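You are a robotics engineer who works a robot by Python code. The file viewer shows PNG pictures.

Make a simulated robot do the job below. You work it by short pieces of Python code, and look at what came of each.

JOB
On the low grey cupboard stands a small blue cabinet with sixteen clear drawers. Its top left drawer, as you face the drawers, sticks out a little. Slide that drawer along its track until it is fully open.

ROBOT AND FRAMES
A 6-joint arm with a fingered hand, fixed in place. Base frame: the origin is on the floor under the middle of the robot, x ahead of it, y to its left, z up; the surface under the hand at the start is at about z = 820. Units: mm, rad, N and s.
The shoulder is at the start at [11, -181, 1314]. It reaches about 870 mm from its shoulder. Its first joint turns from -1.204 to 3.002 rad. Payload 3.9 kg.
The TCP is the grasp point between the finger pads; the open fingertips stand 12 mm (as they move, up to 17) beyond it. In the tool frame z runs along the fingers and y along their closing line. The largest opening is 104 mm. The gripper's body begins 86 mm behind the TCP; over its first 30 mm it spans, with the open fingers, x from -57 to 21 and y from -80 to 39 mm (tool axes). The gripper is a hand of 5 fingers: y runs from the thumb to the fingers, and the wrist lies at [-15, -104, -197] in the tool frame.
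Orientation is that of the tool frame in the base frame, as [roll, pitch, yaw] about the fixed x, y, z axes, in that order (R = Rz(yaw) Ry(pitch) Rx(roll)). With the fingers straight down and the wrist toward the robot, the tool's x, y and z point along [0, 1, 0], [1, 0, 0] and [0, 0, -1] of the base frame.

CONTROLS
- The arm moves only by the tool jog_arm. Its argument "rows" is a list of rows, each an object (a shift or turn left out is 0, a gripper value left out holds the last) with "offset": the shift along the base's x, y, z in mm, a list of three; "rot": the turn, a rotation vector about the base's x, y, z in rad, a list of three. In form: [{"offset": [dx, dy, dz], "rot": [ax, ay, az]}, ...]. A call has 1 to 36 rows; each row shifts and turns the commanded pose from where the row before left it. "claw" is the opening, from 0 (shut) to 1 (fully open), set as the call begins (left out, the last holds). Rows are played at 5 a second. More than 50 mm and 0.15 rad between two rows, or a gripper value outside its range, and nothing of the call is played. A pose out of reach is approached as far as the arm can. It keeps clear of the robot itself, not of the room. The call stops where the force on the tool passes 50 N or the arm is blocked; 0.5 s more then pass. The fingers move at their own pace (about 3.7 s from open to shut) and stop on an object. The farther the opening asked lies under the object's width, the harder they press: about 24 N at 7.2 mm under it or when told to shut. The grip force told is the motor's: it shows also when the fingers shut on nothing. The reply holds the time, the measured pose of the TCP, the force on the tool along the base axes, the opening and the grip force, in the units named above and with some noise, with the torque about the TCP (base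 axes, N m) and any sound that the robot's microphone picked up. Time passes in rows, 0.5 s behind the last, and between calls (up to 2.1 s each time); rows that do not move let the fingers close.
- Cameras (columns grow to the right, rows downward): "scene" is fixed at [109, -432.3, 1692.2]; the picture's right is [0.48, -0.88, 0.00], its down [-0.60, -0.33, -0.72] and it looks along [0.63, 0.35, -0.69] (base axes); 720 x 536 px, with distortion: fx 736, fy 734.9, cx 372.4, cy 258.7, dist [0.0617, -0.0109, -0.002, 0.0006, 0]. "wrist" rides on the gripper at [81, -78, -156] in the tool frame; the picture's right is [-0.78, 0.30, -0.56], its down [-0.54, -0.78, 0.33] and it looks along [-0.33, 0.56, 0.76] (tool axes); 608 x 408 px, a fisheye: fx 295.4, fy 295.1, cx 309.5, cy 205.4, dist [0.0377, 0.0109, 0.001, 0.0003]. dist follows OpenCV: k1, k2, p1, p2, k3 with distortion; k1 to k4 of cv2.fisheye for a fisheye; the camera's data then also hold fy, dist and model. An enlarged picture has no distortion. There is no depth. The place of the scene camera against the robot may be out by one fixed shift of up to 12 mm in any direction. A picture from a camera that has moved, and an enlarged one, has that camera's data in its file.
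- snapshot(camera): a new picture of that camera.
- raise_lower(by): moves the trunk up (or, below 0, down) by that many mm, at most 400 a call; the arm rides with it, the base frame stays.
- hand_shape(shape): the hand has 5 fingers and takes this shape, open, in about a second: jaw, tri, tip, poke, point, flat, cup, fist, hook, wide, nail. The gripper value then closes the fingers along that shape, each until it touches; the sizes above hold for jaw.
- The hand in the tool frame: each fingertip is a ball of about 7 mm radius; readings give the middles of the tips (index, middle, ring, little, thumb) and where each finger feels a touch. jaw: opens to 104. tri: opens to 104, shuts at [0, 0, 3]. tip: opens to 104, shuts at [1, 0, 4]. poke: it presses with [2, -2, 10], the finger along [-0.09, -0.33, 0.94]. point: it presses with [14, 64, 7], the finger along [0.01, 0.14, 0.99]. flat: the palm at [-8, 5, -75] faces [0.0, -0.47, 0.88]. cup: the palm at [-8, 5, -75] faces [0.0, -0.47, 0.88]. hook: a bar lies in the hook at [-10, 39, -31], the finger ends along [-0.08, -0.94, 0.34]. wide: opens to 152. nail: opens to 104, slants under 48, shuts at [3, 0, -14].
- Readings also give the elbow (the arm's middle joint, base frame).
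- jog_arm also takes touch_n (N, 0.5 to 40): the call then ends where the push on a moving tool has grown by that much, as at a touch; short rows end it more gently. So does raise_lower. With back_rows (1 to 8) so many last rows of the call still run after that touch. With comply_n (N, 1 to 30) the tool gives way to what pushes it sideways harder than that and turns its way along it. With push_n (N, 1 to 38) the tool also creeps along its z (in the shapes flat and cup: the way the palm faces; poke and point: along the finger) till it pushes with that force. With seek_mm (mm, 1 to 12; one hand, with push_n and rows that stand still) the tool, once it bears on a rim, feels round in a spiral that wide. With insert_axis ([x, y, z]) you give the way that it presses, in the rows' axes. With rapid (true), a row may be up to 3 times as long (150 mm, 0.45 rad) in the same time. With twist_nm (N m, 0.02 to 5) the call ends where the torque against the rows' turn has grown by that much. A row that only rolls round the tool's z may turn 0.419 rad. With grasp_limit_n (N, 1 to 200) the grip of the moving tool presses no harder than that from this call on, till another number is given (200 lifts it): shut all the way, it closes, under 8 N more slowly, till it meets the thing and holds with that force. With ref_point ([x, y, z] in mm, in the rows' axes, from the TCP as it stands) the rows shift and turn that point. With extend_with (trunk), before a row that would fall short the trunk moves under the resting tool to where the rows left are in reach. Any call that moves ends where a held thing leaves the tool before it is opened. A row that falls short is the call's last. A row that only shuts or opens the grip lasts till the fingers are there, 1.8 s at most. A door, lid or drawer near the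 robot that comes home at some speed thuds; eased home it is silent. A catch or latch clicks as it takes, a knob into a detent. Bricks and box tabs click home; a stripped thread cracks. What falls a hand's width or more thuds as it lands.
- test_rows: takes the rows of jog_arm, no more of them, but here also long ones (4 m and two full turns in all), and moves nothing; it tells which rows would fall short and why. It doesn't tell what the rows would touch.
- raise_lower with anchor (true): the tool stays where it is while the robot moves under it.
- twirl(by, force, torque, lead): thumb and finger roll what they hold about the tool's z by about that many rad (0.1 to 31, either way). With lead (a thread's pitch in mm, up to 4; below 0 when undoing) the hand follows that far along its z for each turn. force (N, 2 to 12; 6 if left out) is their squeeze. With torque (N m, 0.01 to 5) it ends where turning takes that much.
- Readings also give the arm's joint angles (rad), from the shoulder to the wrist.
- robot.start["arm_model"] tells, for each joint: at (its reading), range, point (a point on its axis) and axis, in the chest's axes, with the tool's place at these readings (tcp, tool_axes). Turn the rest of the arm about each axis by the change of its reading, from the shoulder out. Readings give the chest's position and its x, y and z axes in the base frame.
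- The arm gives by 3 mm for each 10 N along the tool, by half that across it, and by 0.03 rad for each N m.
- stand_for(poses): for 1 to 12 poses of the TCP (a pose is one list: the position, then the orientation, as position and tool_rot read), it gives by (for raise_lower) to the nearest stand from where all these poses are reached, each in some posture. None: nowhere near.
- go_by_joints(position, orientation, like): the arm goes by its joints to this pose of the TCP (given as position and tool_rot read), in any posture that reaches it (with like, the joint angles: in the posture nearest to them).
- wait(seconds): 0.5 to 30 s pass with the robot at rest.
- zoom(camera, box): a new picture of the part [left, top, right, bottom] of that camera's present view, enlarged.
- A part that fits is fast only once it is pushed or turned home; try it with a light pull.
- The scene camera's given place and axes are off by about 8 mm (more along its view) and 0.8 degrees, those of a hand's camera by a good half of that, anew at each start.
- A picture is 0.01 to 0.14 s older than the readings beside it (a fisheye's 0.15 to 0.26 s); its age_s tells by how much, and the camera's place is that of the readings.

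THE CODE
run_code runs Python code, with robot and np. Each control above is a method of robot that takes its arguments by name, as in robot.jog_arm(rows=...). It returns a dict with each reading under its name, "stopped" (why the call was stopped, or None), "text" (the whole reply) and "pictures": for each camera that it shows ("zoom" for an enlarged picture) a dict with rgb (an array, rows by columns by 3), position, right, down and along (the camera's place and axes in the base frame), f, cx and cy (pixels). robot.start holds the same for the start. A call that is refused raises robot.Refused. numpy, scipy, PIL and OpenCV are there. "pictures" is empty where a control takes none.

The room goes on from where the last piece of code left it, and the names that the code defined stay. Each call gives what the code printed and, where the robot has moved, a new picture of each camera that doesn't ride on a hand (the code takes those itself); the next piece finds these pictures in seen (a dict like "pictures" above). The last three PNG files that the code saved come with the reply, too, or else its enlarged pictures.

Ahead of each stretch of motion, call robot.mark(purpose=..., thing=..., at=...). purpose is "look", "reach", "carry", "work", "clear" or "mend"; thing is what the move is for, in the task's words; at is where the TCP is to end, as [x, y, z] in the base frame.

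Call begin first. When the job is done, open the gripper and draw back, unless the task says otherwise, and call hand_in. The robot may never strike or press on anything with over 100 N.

Request:
begin()

```text
The code runs in /workdir/runs/start0.
t: 0.0
position: [577.4, -198.8, 1173.2]
tool_rot: [-3.14, -0.001, 1.57]
ft_force: [0.4, 0.2, 0.7]
ft_torque: [0.01, 0.0, 0.0]
grip_width: 103.8
gripper_force: 0.0
shape: jaw
fingertips: [[6.0, 57.7, 2.8], [-11.0, 58.8, 4.2], [-28.2, 59.4, -0.1], [-43.3, 57.5, -19.1], [-0.4, -58.6, 1.2]]
joint angles: [0.899, -0.098, 0.0, 1.695, -0.101, -1.941, -0.012]
elbow: [287.6, -148.9, 1129.1]
trunk travel left (down, up): [-416.0, 41.0]
chest position: [-25.6, -2.1, 1312.8]
chest axes: [[1.0, -0.0002, -0.007], [0.0002, 1.0, 0.0018], [0.007, -0.0018, 1.0]]
at 0 s; pictures: scene
```

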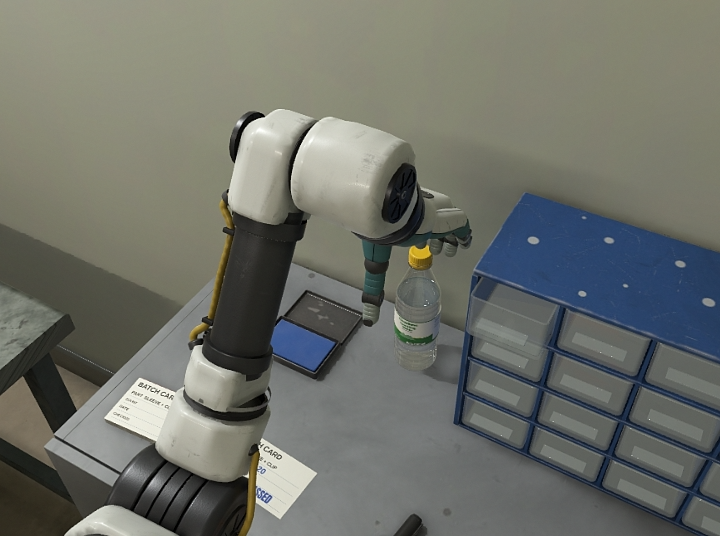

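```python
from PIL import Image
import json
print(robot.start.keys())
print(robot.start['arm_model'])
s=robot.snapshot(camera='scene'); 
for k,v in s['pictures']['scene'].items():
    if k!='rgb': print(k,v)
S0=s['pictures']['scene']
z=robot.zoom(camera='scene', box=[430,230,610,410]); Z0=z['pictures']['zoom']
for k,v in Z0.items():
    if k!='rgb': print(k,v)
print(Z0['rgb'].shape)
Image.fromarray(Z0['rgb']).save('z0.png')
z=robot.zoom(camera='scene', box=[400,170,720,536]); Z1=z['pictures']['zoom']
Image.fromarray(Z1['rgb']).save('z1.png')
w=robot.snapshot(camera='wrist'); W0=w['pictures']['wrist']
for k,v in W0.items():
    if k!='rgb': print(k,v)
Image.fromarray(W0['rgb']).save('w0.png')
```

```text
dict_keys(['stopped', 'text', 't', 'position', 'tool_rot', 'ft_force', 'ft_torque', 'grip_width', 'gripper_force', 'shape', 'fingertips', 'joint angles', 'elbow', 'trunk travel left (down, up)', 'chest position', 'chest axes', 'pictures', 'arm_model'])
{'at': [0.89832, -0.09756, 0.0, 1.69454, -0.10175, -1.94133, -0.01222], 'range': [[-1.15192, 2.96706], [-0.40143, 2.56563], [0.0, 0.0], [0.03491, 2.51327], [-2.86234, 2.86234], [-2.00713, 2.00713], [-3.00197, 3.00197]], 'point': [[37.9, -109.2, 1.3], [37.9, -178.9, 1.4], [115.3, -169.4, -60.0], [314.4, -147.0, -180.0], [390.3, -145.2, -112.7], [497.0, -209.1, 62.9], [530.4, -209.2, 19.2]], 'axis': [[0.0, -1.0, 0.0018], [-0.6216, -0.0014, -0.7833], [0.0, 0.0, 0.0], [0.0762, -0.9954, -0.0587], [0.5207, -0.0105, 0.8537], [-0.0105, -0.9999, -0.0059], [0.6073, -0.0017, -0.7945]], 'slides': [False, False, False, False, False, False, False], 'tcp': [602.8, -194.5, -133.7], 'tool_axes': [[0.0008, 1.0, -0.0015], [1.0, -0.0008, 0.0068], [0.0068, -0.0015, -1.0]]}
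position [ 109.  -432.3 1692.2]
right [ 0.4819 -0.8762  0.    ]
down [-0.6039 -0.3322 -0.7245]
along [ 0.6348  0.3492 -0.6892]
f 736.0
cx 372.4
cy 258.7
fy 734.9
dist [ 0.0617 -0.0109 -0.002   0.0006  0.    ]
model radial
age_s 0.076
position [ 109.  -432.3 1692.2]
right [ 0.4819 -0.8762  0.    ]
down [-0.6039 -0.3322 -0.7245]
along [ 0.6348  0.3492 -0.6892]
f 2208.9
cx -80.5
cy 86.0
age_s 0.076
(540, 720, 3)
position [ 500.  -118.5 1328.5]
right [ 0.2962 -0.7774  0.5549]
down [-0.7787 -0.533  -0.331 ]
along [ 0.5531 -0.334  -0.7632]
f 295.4
cx 309.5
cy 205.4
fy 295.1
dist [0.0377 0.0109 0.001  0.0003]
model fisheye
age_s 0.177
at 0 s; pictures: z0.png, z1.png, w0.png
```

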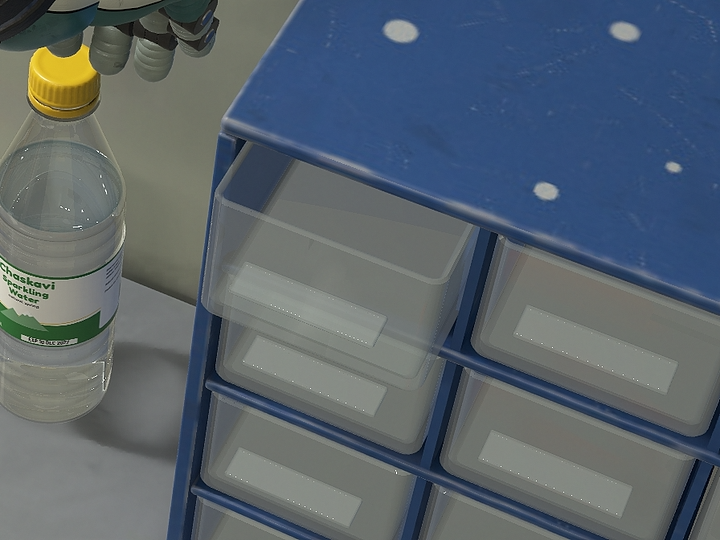

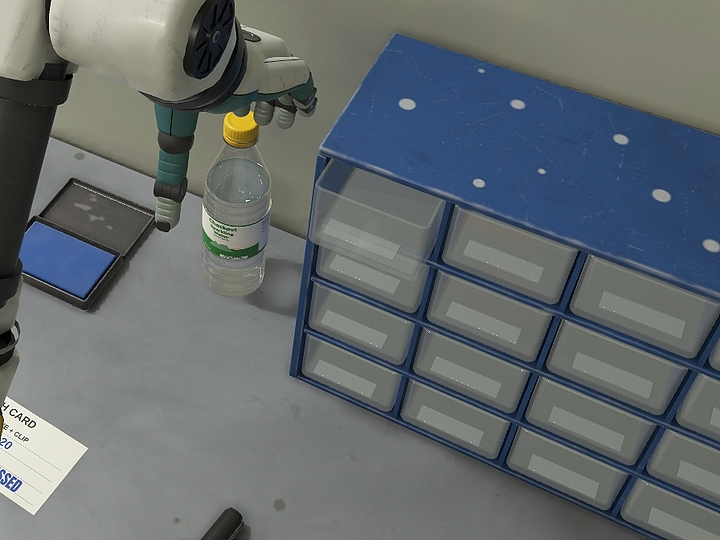

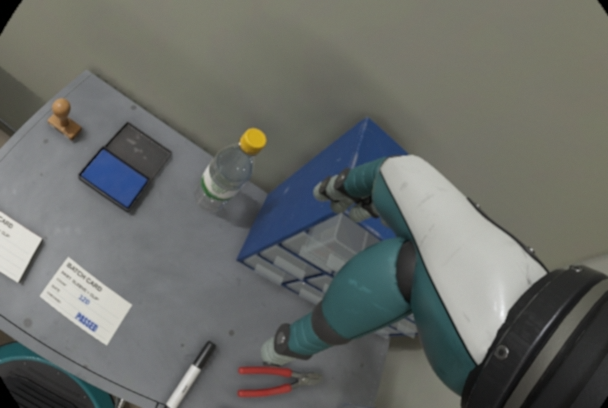

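```python
import cv2
def cam(p): return {k:v for k,v in p.items() if k!='rgb'}
def ray(p,u,v):
    f=p['f']; fy=p.get('fy',f)
    K=np.array([[f,0,p['cx']],[0,fy,p['cy']],[0,0,1.]])
    pt=np.array([[[u,v]]],float)
    if p.get('model')=='fisheye':
        x,y=cv2.fisheye.undistortPoints(pt,K,np.array(p['dist'],float))[0,0]
    elif p.get('model')=='radial':
        x,y=cv2.undistortPoints(pt,K,np.array(p['dist'],float))[0,0]
    else:
        x=(u-p['cx'])/f; y=(v-p['cy'])/fy
    d=np.array(p['right'])*x+np.array(p['down'])*y+np.array(p['along'])
    return np.array(p['position'],float), d/np.linalg.norm(d)
def proj(p,P):
    P=np.atleast_2d(np.array(P,float))-np.array(p['position'])
    Q=np.stack([P@np.array(p['right']),P@np.array(p['down']),P@np.array(p['along'])],1)
    f=p['f']; fy=p.get('fy',f)
    K=np.array([[f,0,p['cx']],[0,fy,p['cy']],[0,0,1.]])
    if p.get('model')=='fisheye':
        return cv2.fisheye.projectPoints(Q[None],np.zeros(3),np.zeros(3),K,np.array(p['dist'],float))[0][0]
    d=np.array(p['dist'],float) if p.get('model')=='radial' else np.zeros(5)
    return cv2.projectPoints(Q,np.zeros(3),np.zeros(3),K,d)[0][:,0]
def onz(p,u,v,z):
    o,d=ray(p,u,v); return o+d*(z-o[2])/d[2]
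def tri(*obs):
    A=np.zeros((3,3));b=np.zeros(3);R=[]
    for p,u,v in obs:
        o,d=ray(p,u,v);M=np.eye(3)-np.outer(d,d);A+=M;b+=M@o;R.append((o,M))
    X=np.linalg.solve(A,b)
    return X,[round(float(np.linalg.norm(M@(X-o))),1) for o,M in R]
np.set_printoptions(precision=2,suppress=True)
z=robot.zoom(camera='scene', box=[455,265,575,355]); Z2=z['pictures']['zoom']
Image.fromarray(Z2['rgb']).save('z2.png')
z=robot.zoom(camera='wrist', box=[220,190,400,325]); Z3=z['pictures']['zoom']
Image.fromarray(Z3['rgb']).save('z3.png')
z=robot.zoom(camera='wrist', box=[180,100,420,280]); Z4=z['pictures']['zoom']
Image.fromarray(Z4['rgb']).save('z4.png')
for Z in (Z2,Z3,Z4): print(cam(Z),Z['rgb'].shape)
```

```text
{'position': array([ 109. , -432.3, 1692.2]), 'right': array([ 0.48, -0.88,  0.  ]), 'down': array([-0.6 , -0.33, -0.72]), 'along': array([ 0.63,  0.35, -0.69]), 'f': 4413.7, 'cx': -491.9, 'cy': -37.9, 'age_s': 0.076} (540, 720, 3)
{'position': array([ 500. , -118.5, 1328.5]), 'right': array([ 0.3 , -0.78,  0.55]), 'down': array([-0.78, -0.53, -0.33]), 'along': array([ 0.55, -0.33, -0.76]), 'f': 922.0, 'cx': 302.2, 'cy': 126.3, 'age_s': 0.177} (608, 608, 3)
{'position': array([ 500. , -118.5, 1328.5]), 'right': array([ 0.3 , -0.78,  0.55]), 'down': array([-0.78, -0.53, -0.33]), 'along': array([ 0.55, -0.33, -0.76]), 'f': 682.8, 'cx': 330.5, 'cy': 345.2, 'age_s': 0.177} (608, 608, 3)
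at 0 s; pictures: z2.png, z3.png, z4.png
```

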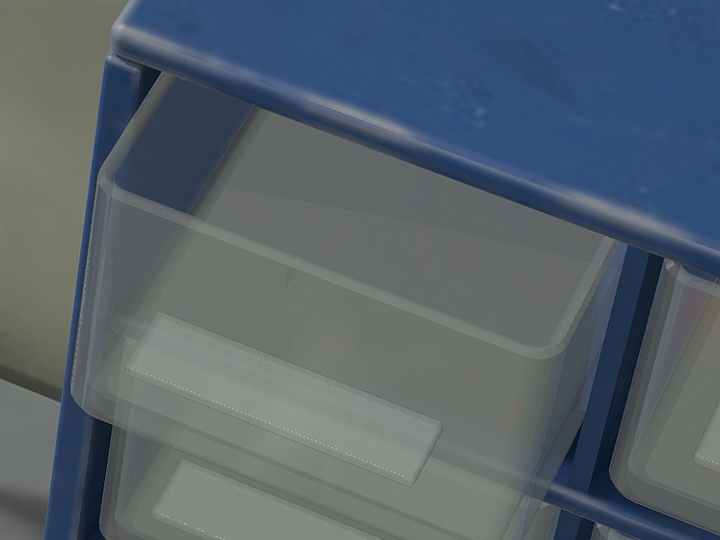

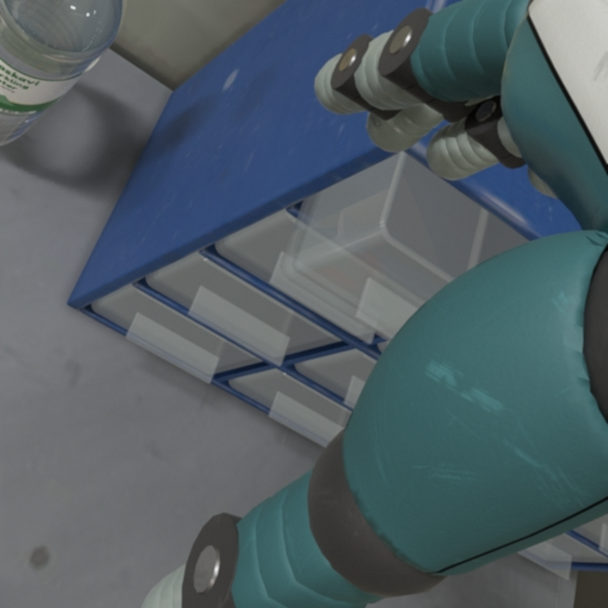

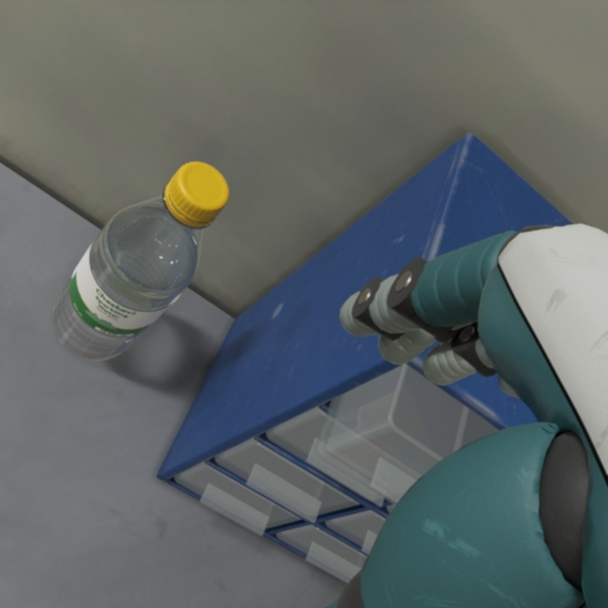

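```python
for n,o in dict(bfl=[(Z1,291,376),(Z3,68,303)],tbl=[(Z1,395,33),(Z4,470,132)],dfl=[(Z2,103,178),(Z3,384,228)],
   tabtip=[(Z2,125,370),(Z3,356,316)],tabroot=[(Z2,160,312),(Z3,368,277)],cap=[(Z0,65,68),(Z4,203,185)],
   drawer_back=[(Z2,168,73),(Z3,403,155)],
   pad=[(S0,315,378),(W0,133,214)], padlid=[(S0,308,289),(W0,127,123)],card=[(S0,318,474),(W0,132,305)],card2=[(S0,279,519),(W0,107,345)]).items():
    print(n,*tri(*o))
print('bottom edge', onz(Z1,291,376,820), onz(Z1,610,528,820))
for zt in (1040,1060,1080):
    print(zt,[onz(Z1,*p,zt) for p in [(320,149),(395,33),(719,292),(719,133)]])
```

```text
bfl [ 678.26 -247.87  810.74] [2.7, 2.7]
tbl [ 841.81 -248.36 1111.48] [0.9, 0.9]
dfl [ 650.05 -257.86 1104.12] [2.2, 2.2]
tabtip [ 630.65 -272.9  1078.64] [2.2, 2.2]
tabroot [ 646.29 -273.1  1078.88] [2.6, 2.6]
cap [ 766.48 -143.61 1021.37] [1.3, 1.3]
drawer_back [ 680.9  -257.72 1103.27] [2.8, 2.8]
pad [642.68 -44.78 831.  ] [0.9, 0.9]
padlid [780.9   61.96 836.31] [5.3, 5.3]
card [ 518.35 -121.24  815.72] [3.6, 3.6]
card2 [ 442.35 -113.34  818.3 ] [2.1, 2.1]
bottom edge [ 674.98 -250.98  820.  ] [ 666.98 -547.28  820.  ]
1040 [array([ 752.22, -224.86, 1040.  ]), array([ 933.53, -225.29, 1040.  ]), array([ 755.04, -548.08, 1040.  ]), array([ 937.13, -520.03, 1040.  ])]
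1060 [array([ 732.5 , -231.22, 1060.  ]), array([ 908.25, -231.64, 1060.  ]), array([ 735.23, -544.53, 1060.  ]), array([ 911.74, -517.34, 1060.  ])]
1080 [array([ 712.77, -237.59, 1080.  ]), array([ 882.96, -237.99, 1080.  ]), array([ 715.41, -540.98, 1080.  ]), array([ 886.34, -514.65, 1080.  ])]
at 0 s; pictures: none, as the robot has not moved
```

```python
for zt in (1112,1115):
    print(zt,[onz(Z1,*p,zt) for p in [(320,149),(395,33),(719,292),(719,133)]])
print('rim',[onz(Z2,*p,1104) for p in [(103,178),(118,194),(520,350),(556,352),(615,243),(166,73)]])
print('tab',[onz(Z2,*p,1079) for p in [(125,370),(160,312),(442,422),(415,483)]])
print('top front',[onz(Z2,*p,1112) for p in [(115,35),(720,265)]])
z=robot.zoom(camera='scene', box=[440,330,600,450]); Z5=z['pictures']['zoom']
Image.fromarray(Z5['rgb']).save('z5.png')
z=robot.zoom(camera='wrist', box=[295,205,375,275]); Z6=z['pictures']['zoom']
Image.fromarray(Z6['rgb']).save('z6.png')
z=robot.zoom(camera='scene', box=[340,170,500,340]); Z7=z['pictures']['zoom']
Image.fromarray(Z7['rgb']).save('z7.png')
```

```text
1112 [array([ 681.21, -247.76, 1112.  ]), array([ 842.51, -248.15, 1112.  ]), array([ 683.72, -535.3 , 1112.  ]), array([ 845.71, -510.34, 1112.  ])]
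1115 [array([ 678.26, -248.72, 1115.  ]), array([ 838.72, -249.1 , 1115.  ]), array([ 680.75, -534.76, 1115.  ]), array([ 841.9 , -509.94, 1115.  ])]
rim [array([ 653.02, -257.9 , 1104.  ]), array([ 650.61, -261.91, 1104.  ]), array([ 649.8 , -339.23, 1104.  ]), array([ 652.42, -344.97, 1104.  ]), array([ 682.73, -345.65, 1104.  ]), array([ 683.94, -257.48, 1104.  ])]
tab [array([ 633.15, -273.33, 1079.  ]), array([ 649.49, -273.42, 1079.  ]), array([ 649.35, -328.7 , 1079.  ]), array([ 633.42, -329.43, 1079.  ])]
top front [array([ 680.86, -247.58, 1112.  ]), array([ 678.8 , -364.92, 1112.  ])]
at 0 s; pictures: z5.png, z6.png, z7.png
```

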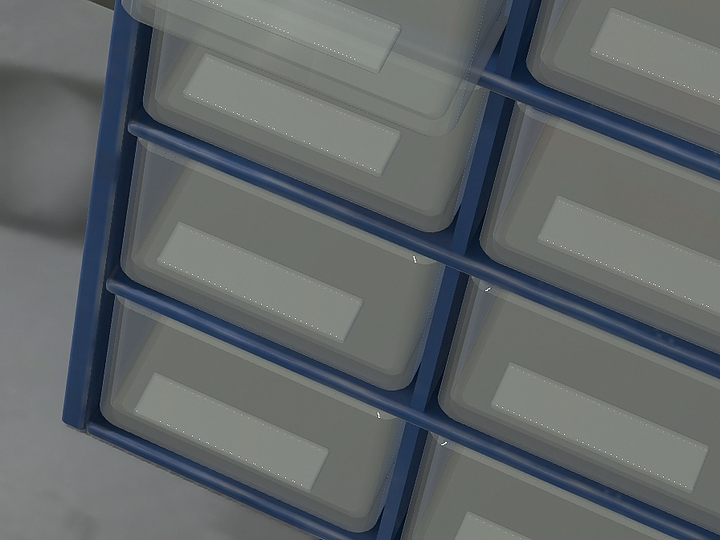

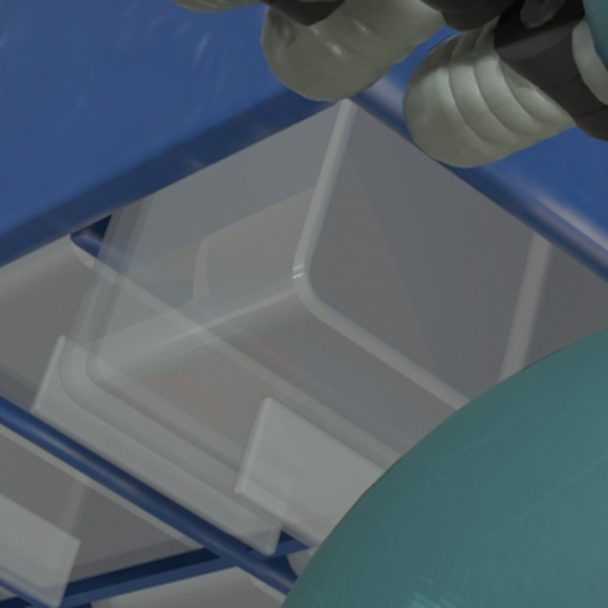

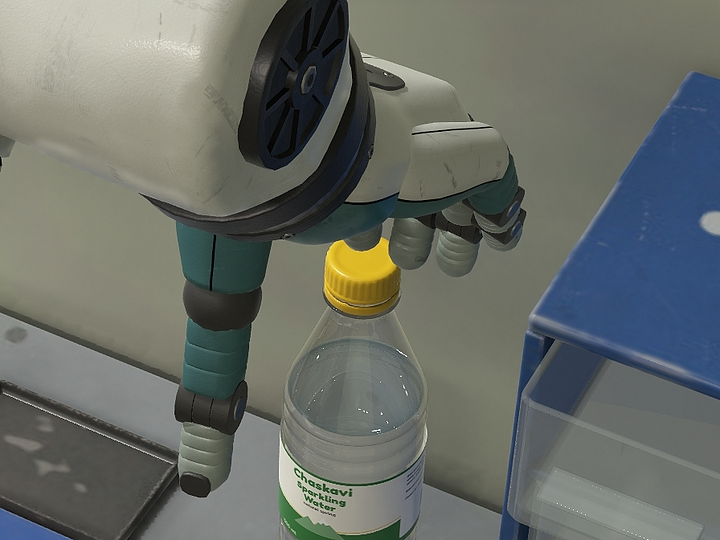

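```python
from scipy.spatial.transform import Rotation as Rot
from PIL import ImageDraw
def Rof(r): return Rot.from_euler('xyz',r['tool_rot']).as_matrix()
def tips(r): return np.array(r['position'])+np.array(r['fingertips'])@Rof(r).T
def overlay(p,pts,name,rad=7):
    im=Image.fromarray(p['rgb']).copy(); d=ImageDraw.Draw(im)
    for P in pts:
        u,v=proj(p,P)[0]; rr=rad*p['f']/((np.array(P)-p['position'])@p['along'])
        d.ellipse([u-rr,v-rr,u+rr,v+rr],outline=(255,0,0))
    im.save(name)
T=tips(robot.start); print(T)
overlay(Z7,T,'o1.png'); overlay(Z4,T,'o2.png'); overlay(W0,T,'o3.png')
r=robot.test_rows(rows=[{'offset':[85,-100,-40],'rot':[0,-0.3,0]},{'offset':[0,0,-40]},{'offset':[-70,0,0]},{'offset':[-70,0,0]},{'offset':[0,0,60]}])
print(r['text'])
```

```text
[[ 635.1  -192.84 1170.31]
 [ 636.18 -209.84 1168.9 ]
 [ 636.78 -227.05 1173.18]
 [ 634.9  -242.16 1192.17]
 [ 518.8  -199.15 1172.09]]
every row is in reach
fingertips at the last pose, as now bent (base frame): [[577.0, -292.0, 1168.0], [579.0, -309.0, 1168.0], [577.0, -326.0, 1172.0], [570.0, -341.0, 1189.0], [465.0, -297.0, 1135.0]]
at 0 s; pictures: scene, o1.png, o2.png, o3.png
```

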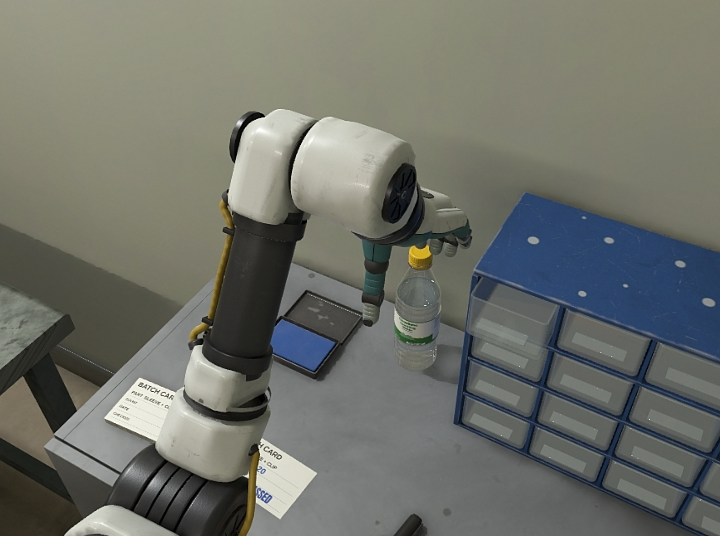

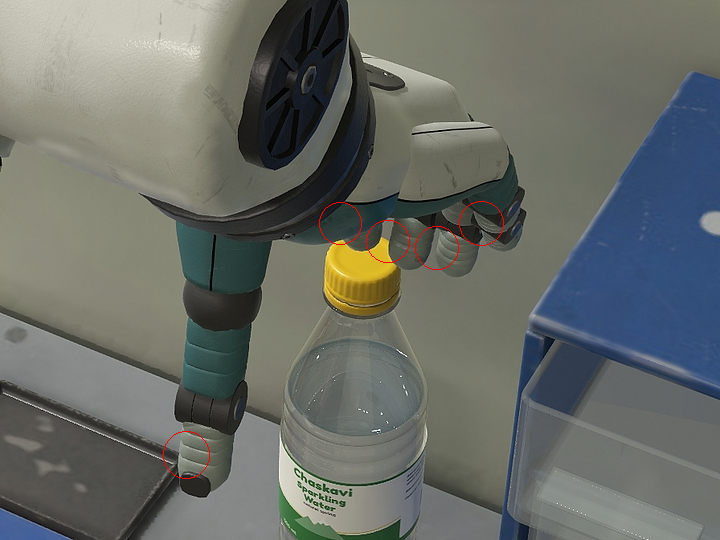

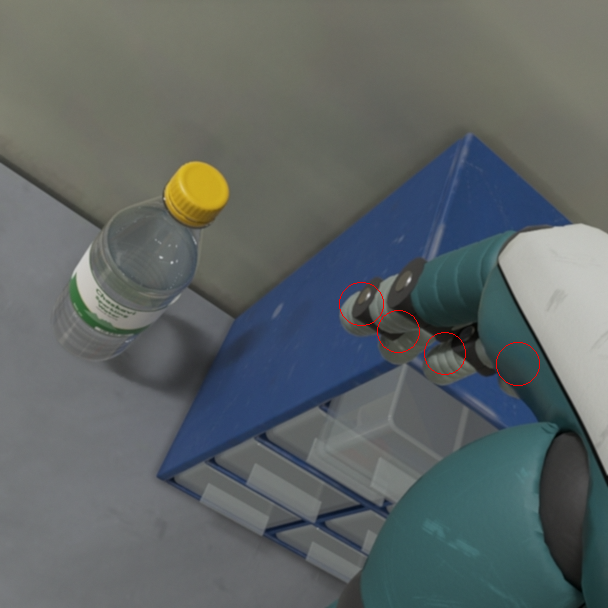

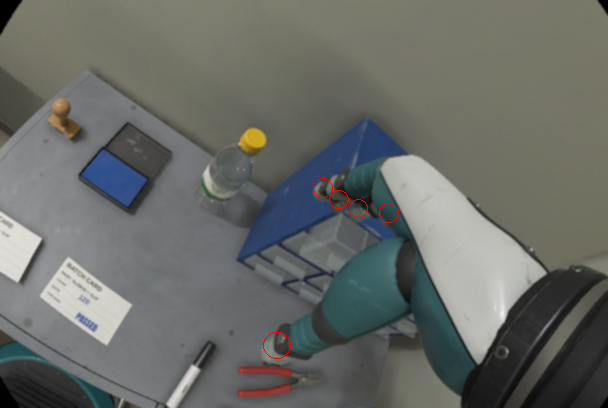

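```python
robot.mark(purpose='reach',thing='top left drawer',at=[663,-298,1092])
r=robot.hand_shape(shape='poke'); print(r['text'])
W1=robot.snapshot(camera='wrist')['pictures']['wrist']
overlay(W1,tips(r),'w1.png')
Z8=robot.zoom(camera='wrist', box=[230,170,410,350])['pictures']['zoom']
overlay(Z8,tips(r),'z8.png')
Z9=robot.zoom(camera='scene', box=[340,170,500,340])['pictures']['zoom']
overlay(Z9,tips(r),'z9.png')
```

```text
t: 1.6
position: [577.4, -199.0, 1173.6]
tool_rot: [-3.14, -0.002, 1.57]
ft_force: [0.8, -0.1, 0.6]
ft_torque: [-0.01, -0.01, 0.0]
grip_width: 0.0
gripper_force: 0.0
shape: poke
fingertips: [[2.1, 6.8, 5.1], [-9.3, -2.7, -41.8], [-24.5, -6.7, -51.7], [-38.6, -8.1, -57.3], [12.5, 1.2, -36.5]]
joint angles: [0.899, -0.096, 0.0, 1.693, -0.099, -1.943, -0.01]
elbow: [284.6, -147.7, 1135.4]
trunk travel left (down, up): [-416.0, 41.0]
chest position: [-25.6, -2.0, 1312.8]
chest axes: [[1.0, 0.0, -0.007], [0.0, 1.0, 0.0018], [0.007, -0.0018, 1.0]]
at 2 s; pictures: scene, w1.png, z8.png, z9.png
```

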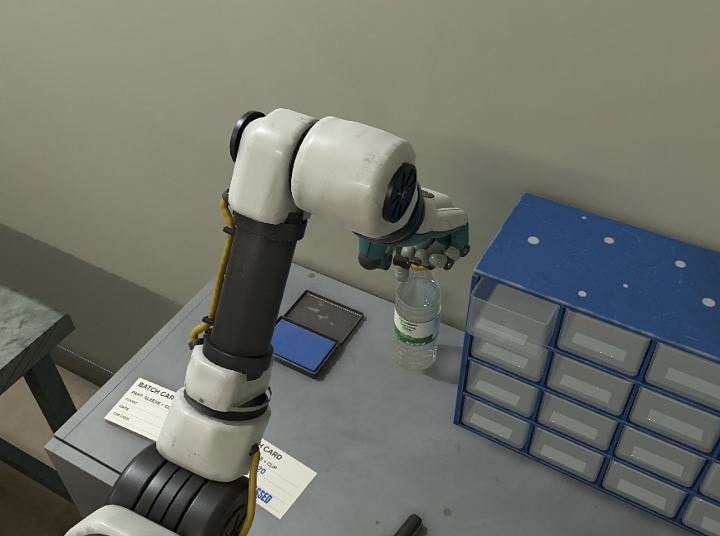

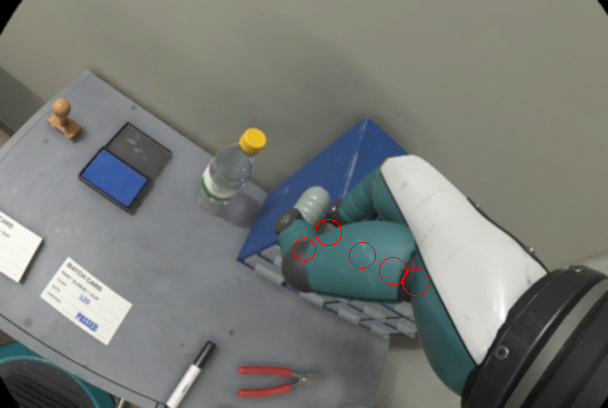

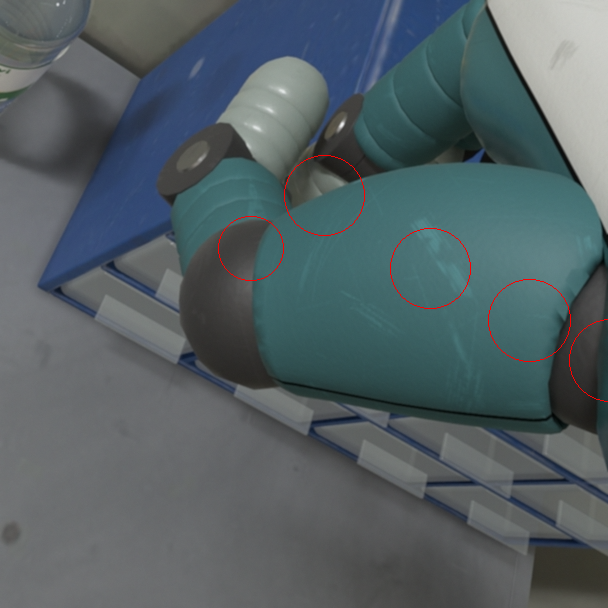

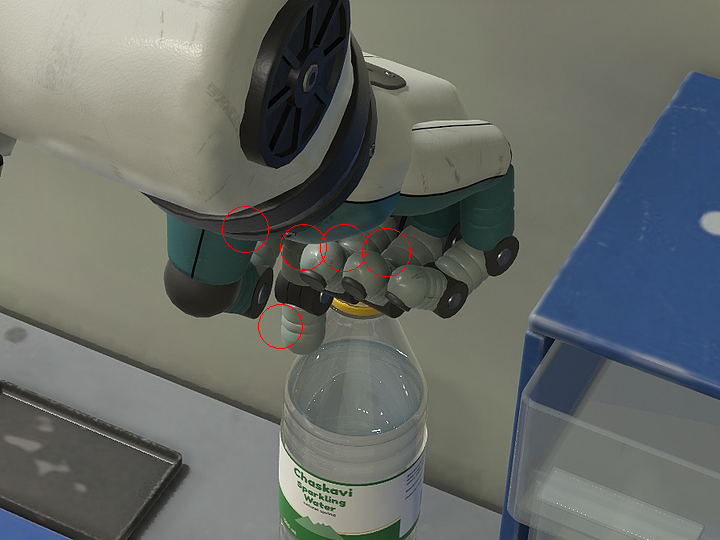

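```python
s=robot.snapshot(camera='scene'); print(s['text']); print(s.keys())
R0=Rof(r)
for tilt,yaw in [(0.27,-0.3),(0.27,-0.45),(0.27,-0.6)]:
    Rt=Rot.from_rotvec([0,0,yaw]).as_matrix()@Rot.from_rotvec([0,-tilt,0]).as_matrix()@R0
    rv=Rot.from_matrix(Rt@R0.T).as_rotvec()
    tcp=np.array([663,-298,1096.])
    wr=tcp+Rt@np.array([-15,-104,-197]); d=tcp-S0['position']; d/=np.linalg.norm(d); v=wr-tcp
    print(tilt,yaw,'wrist',wr,'off sight',np.linalg.norm(v-d*(v@d)),'finger',Rt@np.array([-0.09,-0.33,0.94]),'cam',tcp+Rt@np.array([81,-78,-156]))
    t=robot.test_rows(rows=[{'offset':[80,-99,-35],'rot':list(rv)},{'offset':[5,0,-42]},{'offset':[-70,0,0]},{'offset':[-70,0,0]},{'offset':[0,0,60]}])
    print(t['text'])
```

```text
taken
dict_keys(['stopped', 'text', 'taken', 'pictures'])
0.27 -0.3 wrist [ 512.76 -267.55 1258.33] off sight 66.05320885389678 finger [-0.09 -0.06 -0.99] cam [ 575.51 -186.41 1225.9 ]
every row is in reach
fingertips at the last pose, as now bent (base frame): [[529.0, -297.0, 1154.0], [505.0, -301.0, 1197.0], [494.0, -314.0, 1206.0], [488.0, -326.0, 1210.0], [516.0, -283.0, 1193.0]]
0.27 -0.45 wrist [ 519.   -245.44 1258.33] off sight 87.31868106919292 finger [-0.1  -0.05 -0.99] cam [ 593.17 -174.59 1225.9 ]
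every row is in reach
fingertips at the last pose, as now bent (base frame): [[529.0, -298.0, 1154.0], [504.0, -299.0, 1197.0], [491.0, -310.0, 1206.0], [484.0, -321.0, 1210.0], [518.0, -283.0, 1193.0]]
0.27 -0.6 wrist [ 528.47 -224.52 1258.33] off sight 107.44139765057488 finger [-0.11 -0.03 -0.99] cam [ 612.39 -165.54 1225.9 ]
every row is in reach
fingertips at the last pose, as now bent (base frame): [[529.0, -299.0, 1154.0], [504.0, -296.0, 1197.0], [490.0, -305.0, 1206.0], [481.0, -315.0, 1210.0], [520.0, -282.0, 1193.0]]
at 2 s; pictures: scene
```

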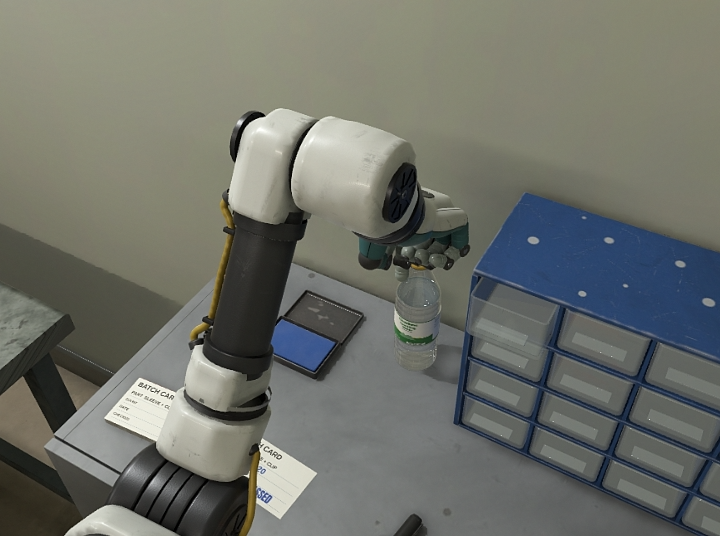

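```python
def ease(n):
    t=np.linspace(0,1,n+1); return np.diff(3*t**2-2*t**3)
Rt=Rot.from_rotvec([0,0,-0.45]).as_matrix()@Rot.from_rotvec([0,-0.27,0]).as_matrix()@R0
rv=Rot.from_matrix(Rt@R0.T).as_rotvec()
goal=np.array([655,-298,1138.]); d=goal-np.array(r['position'])
robot.mark(purpose='reach',thing='top left drawer',at=list(goal))
r=robot.jog_arm(rows=[{'offset':list(d*e),'rot':list(rv*e)} for e in ease(9)]); print(r['text'])
r2=r; print(tips(r))
W2=robot.snapshot(camera='wrist')['pictures']['wrist']
overlay(W2,tips(r)[[0,4]],'w2.png')
Z10=robot.zoom(camera='wrist', box=[150,150,400,400])['pictures']['zoom']
overlay(Z10,tips(r)[[0,4]],'z10.png')
Z11=robot.zoom(camera='scene', box=[440,230,600,350])['pictures']['zoom']
overlay(Z11,tips(r)[[0]],'z11.png')
```

```text
t: 4.4
position: [652.8, -298.9, 1139.1]
tool_rot: [2.872, -0.005, 1.122]
ft_force: [0.5, 0.1, -0.4]
ft_torque: [0.01, 0.01, 0.02]
grip_width: 0.0
gripper_force: 0.0
shape: poke
fingertips: [[2.1, -0.2, 3.0], [-9.2, -2.8, -46.5], [-24.9, -6.5, -54.9], [-37.3, -8.6, -61.9], [6.1, -3.0, -41.2]]
joint angles: [0.824, 0.012, 0.0, 1.475, -0.342, -1.435, 0.337]
elbow: [272.2, -185.0, 1108.8]
joints allow a turn about the tool's z of: [1.571, -1.92]
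trunk travel left (down, up): [-416.0, 41.0]
chest position: [-25.4, -2.4, 1312.8]
chest axes: [[1.0, 0.0, -0.0071], [0.0, 1.0, 0.0021], [0.0071, -0.0021, 1.0]]
[[ 654.26 -297.26 1136.17]
 [ 635.12 -300.84 1183.13]
 [ 623.07 -312.5  1190.16]
 [ 614.17 -322.01 1196.29]
 [ 642.87 -287.56 1178.04]]
at 4 s; pictures: scene, w2.png, z10.png, z11.png
```

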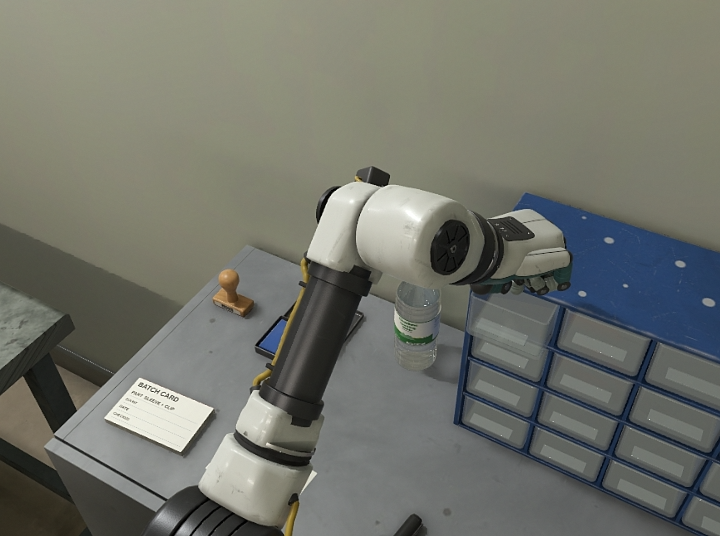

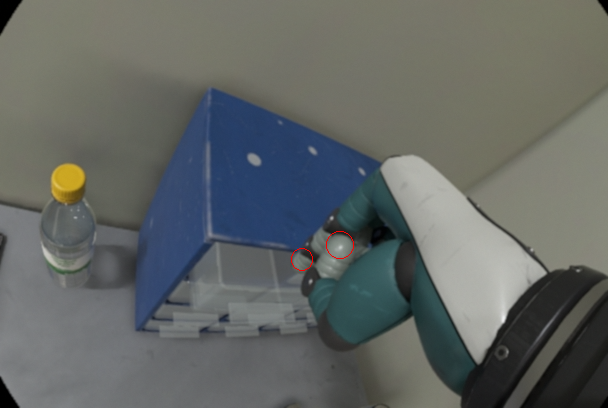

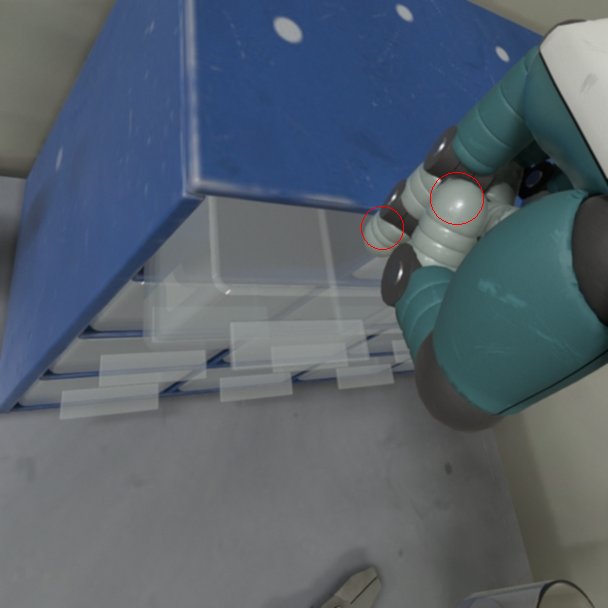

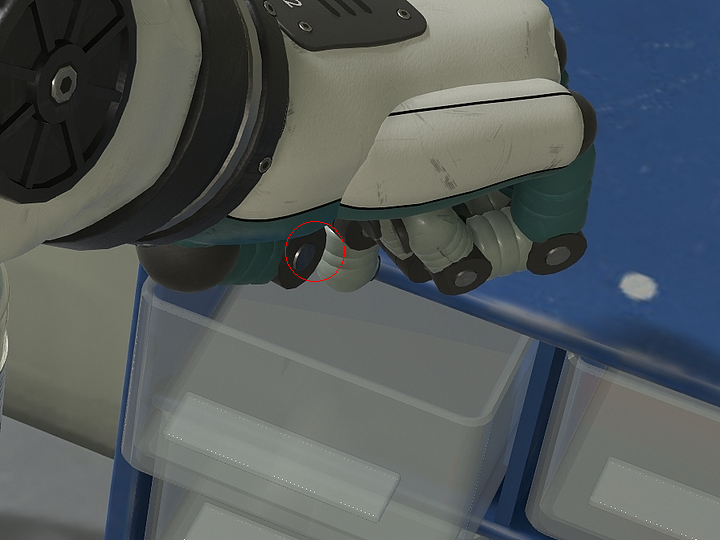

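```python
from scipy.optimize import least_squares
obs=dict(tfl=[(Z2,115,35),(Z10,192,188)],tbl=[(Z1,395,33),(Z4,470,132),(W2,211,88)],bfl=[(Z1,291,376),(Z3,68,303),(W2,136,330)],
 dc=[(Z2,107,185),(Z6,301,288),(Z10,219,286)],tlt=[(Z2,125,370),(Z6,236,490),(Z10,231,368)],tlr=[(Z2,160,312),(Z6,267,398),(Z10,231,323)],
 trr=[(Z2,442,422),(Z10,363,320)],trt=[(Z2,415,483),(Z10,369,362)],d1=[(Z1,407,104),(Z10,288,30)],d2=[(Z1,517,104),(Z10,404,13)],d3=[(Z1,621,139),(Z10,502,53)],
 cap=[(W2,68,175),(Z4,203,185),(Z7,362,263)])
T2=tips(r2)
known=[(Z7,362,231,T[0]),(Z7,410,250,T[1]),(Z7,457,256,T[2]),(Z7,203,470,T[4]),(Z11,346,261,T2[0]),
 (Z4,360,315,T[0]),(Z4,399,344,T[1]),(Z4,443,366,T[2]),(W0,274,351,T[4]),(Z10,382,237,T2[0]),(Z10,458,206,T2[4])]
def fix(p,x):
    q=dict(p); B=np.stack([p['right'],p['down'],p['along']],1)
    c=x[:6] if abs(p['position'][2]-1692.2)<1 else x[6:12]
    B2=B@Rot.from_rotvec(c[3:]).as_matrix()
    q['position']=np.array(p['position'])+B@c[:3]; q['right'],q['down'],q['along']=B2.T
    return q
names=list(obs)
def err(p,u,v,P):
    o,d=ray(p,u,v); w=P-o; return np.cross(d,w)
def res(x):
    out=[x[:3]/7,x[3:6]/0.012,x[6:9]/4,x[9:12]/0.007]
    P={n:x[12+3*i:15+3*i] for i,n in enumerate(names)}
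    for n in names:
        for p,u,v in obs[n]: out.append(err(fix(p,x),u,v,P[n])/(1.5 if n in('bfl','cap','tbl','tfl') else 0.7))
    for p,u,v,Q in known: out.append(err(fix(p,x),u,v,Q)/1.0)
    out.append((P['tfl']-P['bfl'])[:2]/2); out.append([(P['tfl']-P['tbl'])[2]/1.5,(P['d1']-P['d3'])[2]/1])
    return np.concatenate(out)
x0=np.concatenate([np.zeros(12)]+[tri(*obs[n])[0] for n in names])
sol=least_squares(res,x0,x_scale='jac'); X=sol.x
print(sol.cost,X[:3],X[3:6]*57.3,X[6:9],X[9:12]*57.3)
PP={n:X[12+3*i:15+3*i] for i,n in enumerate(names)}
for n in names: print(n,PP[n])
zr=PP['dc'][2]; zt=PP['d1'][2]
print('rim',[onz(fix(Z2,X),*p,zr) for p in [(103,178),(118,194),(320,272),(520,350),(556,352),(615,243),(166,73)]])
print('rim w',[onz(fix(Z10,X),*p,zr) for p in [(240,290),(300,290),(370,291),(213,200),(216,275)]])
print('top',[onz(fix(Z1,X),*p,zt) for p in [(320,149),(395,33),(719,292),(719,133)]])
print('top w',[onz(fix(Z10,X),*p,zt-2) for p in [(210,194),(360,211)]])
```

```text
11.30916815620296 [-3.1  -0.79  4.01] [ 0.14 -0.24 -0.23] [-0.05 -2.93  0.62] [ 0.03  0.14 -0.47]
tfl [ 673.51 -242.25 1119.93]
tbl [ 832.26 -242.31 1120.14]
bfl [ 673.83 -243.42  825.23]
dc [ 646.61 -253.14 1110.18]
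tlt [ 628.41 -267.37 1085.9 ]
tlr [ 642.83 -267.53 1087.22]
trr [ 642.43 -322.32 1088.48]
trt [ 627.25 -322.82 1087.42]
d1 [ 749.94 -282.24 1123.39]
d2 [ 791.48 -356.98 1123.55]
d3 [ 791.46 -436.36 1123.63]
cap [ 756.18 -140.31 1035.32]
rim [array([ 648.26, -251.81, 1110.18]), array([ 645.89, -255.79, 1110.18]), array([ 645.76, -294.82, 1110.18]), array([ 645.47, -332.2 , 1110.18]), array([ 648.09, -337.86, 1110.18]), array([ 678.09, -338.35, 1110.18]), array([ 678.87, -251.2 , 1110.18])]
rim w [array([ 645.45, -259.94, 1110.18]), array([ 645.85, -281.23, 1110.18]), array([ 646.04, -310.46, 1110.18]), array([ 675.1 , -252.61, 1110.18]), array([ 649.92, -252.46, 1110.18])]
top [array([ 670.86, -243.35, 1123.39]), array([ 829.2 , -242.69, 1123.39]), array([ 674.67, -524.77, 1123.39]), array([ 833.49, -499.47, 1123.39])]
top w [array([ 670.78, -246.43, 1121.39]), array([ 671.6 , -303.4 , 1121.39])]
at 4 s; pictures: none, as the robot has not moved
```

```python
for n,o in dict(thumbIP=[(Z11,296,256),(Z10,404,277)],thumbMCP=[(Z11,185,248),(Z10,468,378)],idx=[(Z11,346,261),(Z10,382,237)]).items():
    P,e=tri(*[(fix(p,X),u,v) for p,u,v in o]); print(n,P,e,(P-np.array(r['position']))@Rof(r))
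Z12=robot.zoom(camera='wrist', box=[270,200,390,320])['pictures']['zoom']
Image.fromarray(Z12['rgb']).save('z12.png')
Z13=robot.zoom(camera='scene', box=[460,240,580,330])['pictures']['zoom']
Image.fromarray(Z13['rgb']).save('z13.png')
```

```text
thumbIP [ 635.51 -289.76 1151.74] [0.7, 0.7] [  0.8  -15.48 -17.39]
thumbMCP [ 601.42 -275.03 1178.65] [0.5, 0.5] [ -0.59 -44.07 -53.21]
idx [ 654.12 -296.99 1137.56] [0.3, 0.3] [ 2.29 -0.06  1.59]
at 4 s; pictures: z12.png, z13.png
```

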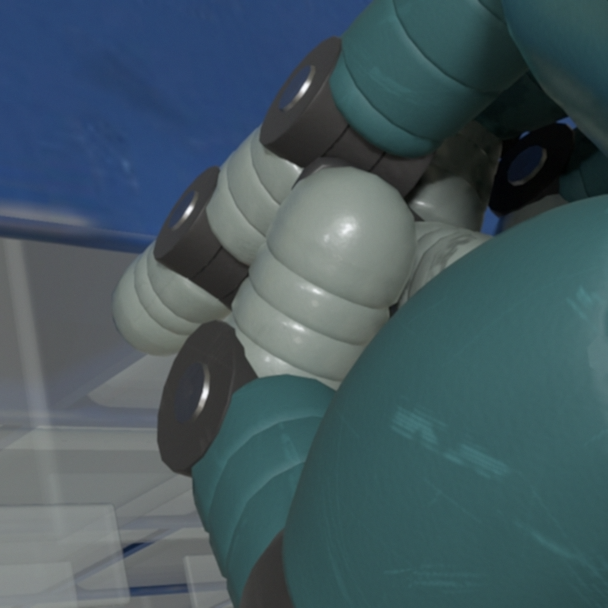

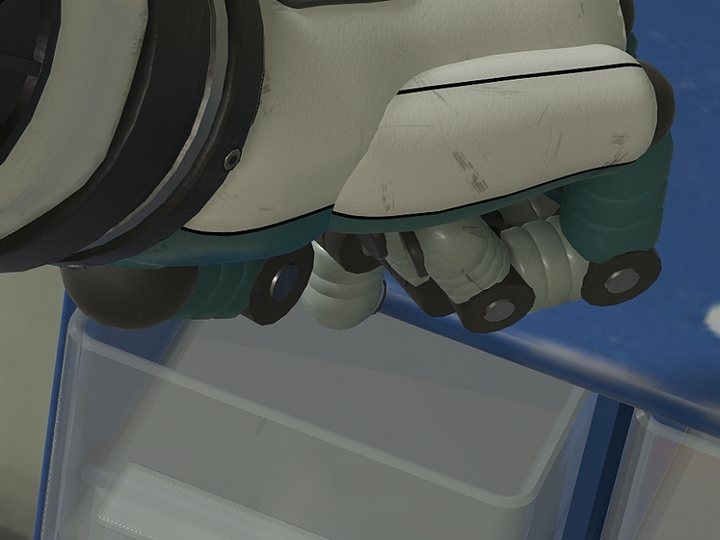

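```python
c0=(np.array(W0['position'])-np.array(robot.start['position']))@Rof(robot.start); print(c0)
B0=Rof(robot.start).T@np.stack([W0['right'],W0['down'],W0['along']],1)
def pose_from_cam(W):
    Rn=np.stack([W['right'],W['down'],W['along']],1)@B0.T
    return np.array(W['position'])-Rn@c0, Rn
for W in (W2,Z12): 
    p,Rn=pose_from_cam(W); print(p,Rot.from_matrix(Rn).as_euler('xyz').round(3).tolist())
print(robot.test_rows(rows=[{'offset':[0,0,0]}])['text'])
```

```text
[  80.39  -77.71 -155.1 ]
[ 653.52 -299.05 1140.41] [2.871, -0.005, 1.123]
[ 653.52 -299.05 1140.41] [2.871, -0.005, 1.123]
every row is in reach
fingertips at the last pose, as now bent (base frame): [[656.0, -294.0, 1136.0], [636.0, -298.0, 1183.0], [623.0, -310.0, 1190.0], [616.0, -319.0, 1196.0], [644.0, -285.0, 1177.0]]
at 4 s; pictures: scene
```

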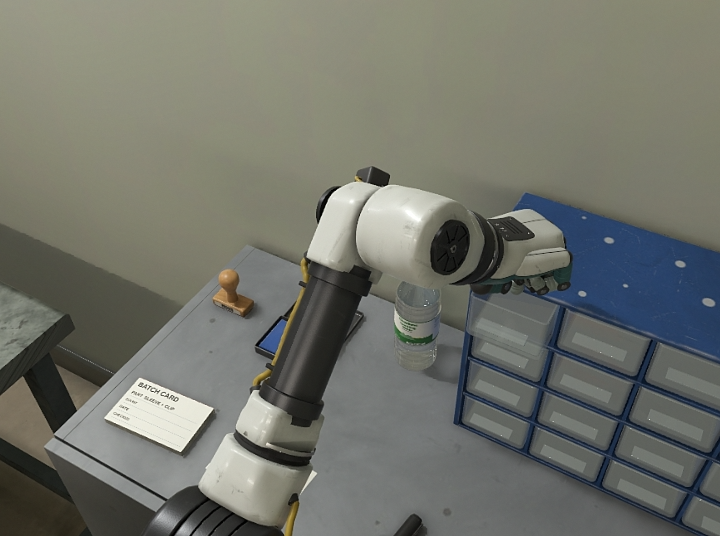

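```python
robot.mark(purpose='reach',thing='top left drawer',at=[656,-297,1105])
d=np.array([2.5,1,-34.]); rv=0.04*np.array([np.sin(0.45),np.cos(0.45),0])
w=np.array([3,5,5,5,5,4.5,3.5,2,1.]); w/=w.sum()
r=robot.jog_arm(rows=[{'offset':list(d*e),'rot':list(rv*e)} for e in w],touch_n=3); print(r['text']); print(tips(r))
def look(tag,box=[440,240,600,360]):
    a=robot.zoom(camera='wrist', box=[170,130,390,350])['pictures']['zoom']
    b=robot.zoom(camera='scene', box=box)['pictures']['zoom']
    c=robot.snapshot(camera='wrist')['pictures']['wrist']
    for n,p in zip('abc',(a,b,c)): Image.fromarray(p['rgb']).save(f'{tag}{n}.png')
    return a,b,c
L3=look('l3')
```

```text
t: 6.6
position: [654.6, -295.9, 1103.6]
tool_rot: [2.915, 0.0, 1.121]
ft_force: [-0.2, 0.4, 0.2]
ft_torque: [-0.01, -0.02, 0.0]
grip_width: 0.0
gripper_force: 0.0
shape: poke
fingertips: [[2.1, -0.2, 3.0], [-9.2, -2.8, -46.5], [-24.9, -6.5, -54.9], [-37.3, -8.6, -61.9], [6.1, -3.0, -41.2]]
joint angles: [0.792, 0.01, 0.0, 1.426, -0.333, -1.4, 0.36]
elbow: [266.0, -184.4, 1102.0]
joints allow a turn about the tool's z of: [1.571, -1.92]
trunk travel left (down, up): [-416.0, 41.0]
chest position: [-25.4, -2.4, 1312.8]
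chest axes: [[1.0, 0.0, -0.0071], [0.0, 1.0, 0.0021], [0.0071, -0.0021, 1.0]]
[[ 655.94 -294.22 1100.63]
 [ 638.74 -298.46 1148.28]
 [ 626.96 -310.21 1155.64]
 [ 618.31 -319.8  1161.99]
 [ 646.28 -285.11 1143.07]]
at 7 s; pictures: scene, l3a.png, l3b.png, l3c.png
```

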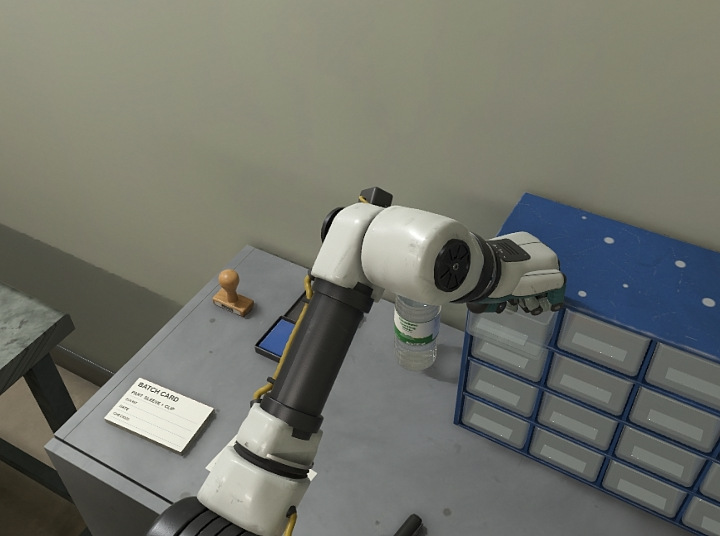

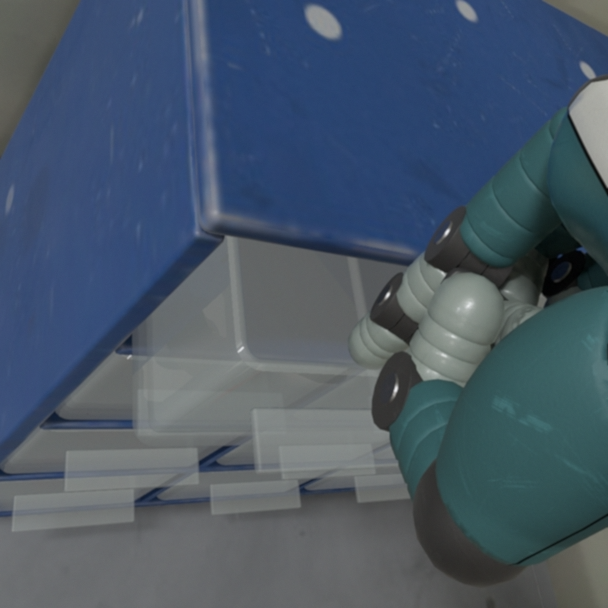

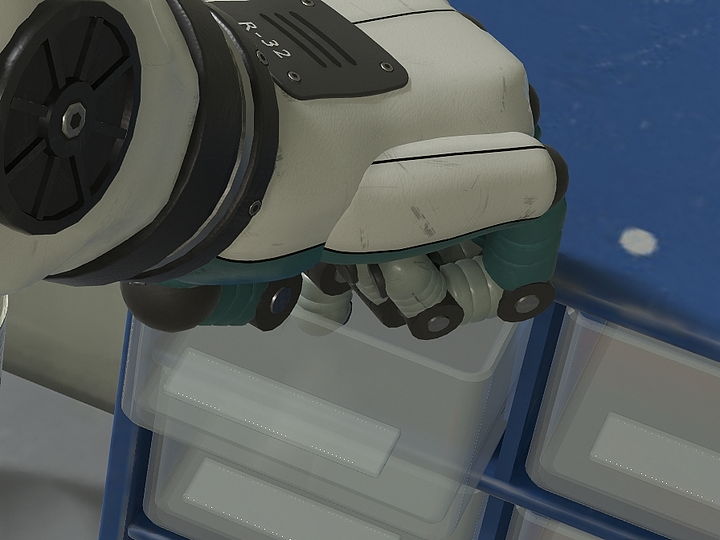

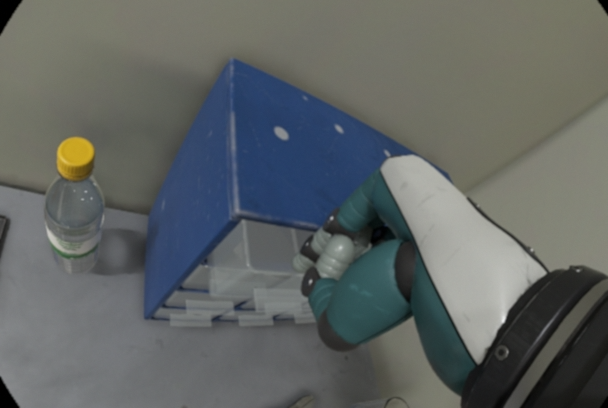

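```python
robot.mark(purpose='work',thing='top left drawer',at=[600,-296,1104])
u=np.array([-1,-0.004,0])
steps=[1.5,2,3]+[4]*12
r=robot.jog_arm(rows=[{'offset':list(u*s)} for s in steps],touch_n=6); print(r['text']); print(tips(r))
L4=look('l4',[420,250,600,385])
```

```text
t: 10.2
position: [601.4, -295.1, 1103.7]
tool_rot: [2.915, -0.004, 1.123]
ft_force: [-0.3, 0.3, -1.2]
ft_torque: [0.05, -0.01, -0.02]
grip_width: 0.0
gripper_force: 0.0
shape: poke
fingertips: [[1.8, 2.6, 3.9], [-9.2, -2.8, -46.5], [-24.9, -6.5, -54.9], [-37.3, -8.6, -61.9], [6.1, -3.0, -41.2]]
joint angles: [0.665, 0.01, 0.0, 1.682, -0.33, -1.524, 0.318]
elbow: [236.4, -186.9, 1072.0]
joints allow a turn about the tool's z of: [1.571, -1.92]
trunk travel left (down, up): [-416.0, 41.0]
chest position: [-25.8, -2.4, 1312.8]
chest axes: [[1.0, 0.0, -0.0068], [0.0, 1.0, 0.0021], [0.0068, -0.0021, 1.0]]
[[ 605.26 -294.94 1100.49]
 [ 585.46 -297.85 1148.35]
 [ 573.7  -309.65 1155.64]
 [ 565.06 -319.28 1161.94]
 [ 592.99 -284.47 1143.2 ]]
at 10 s; pictures: scene, l4a.png, l4b.png, l4c.png
```

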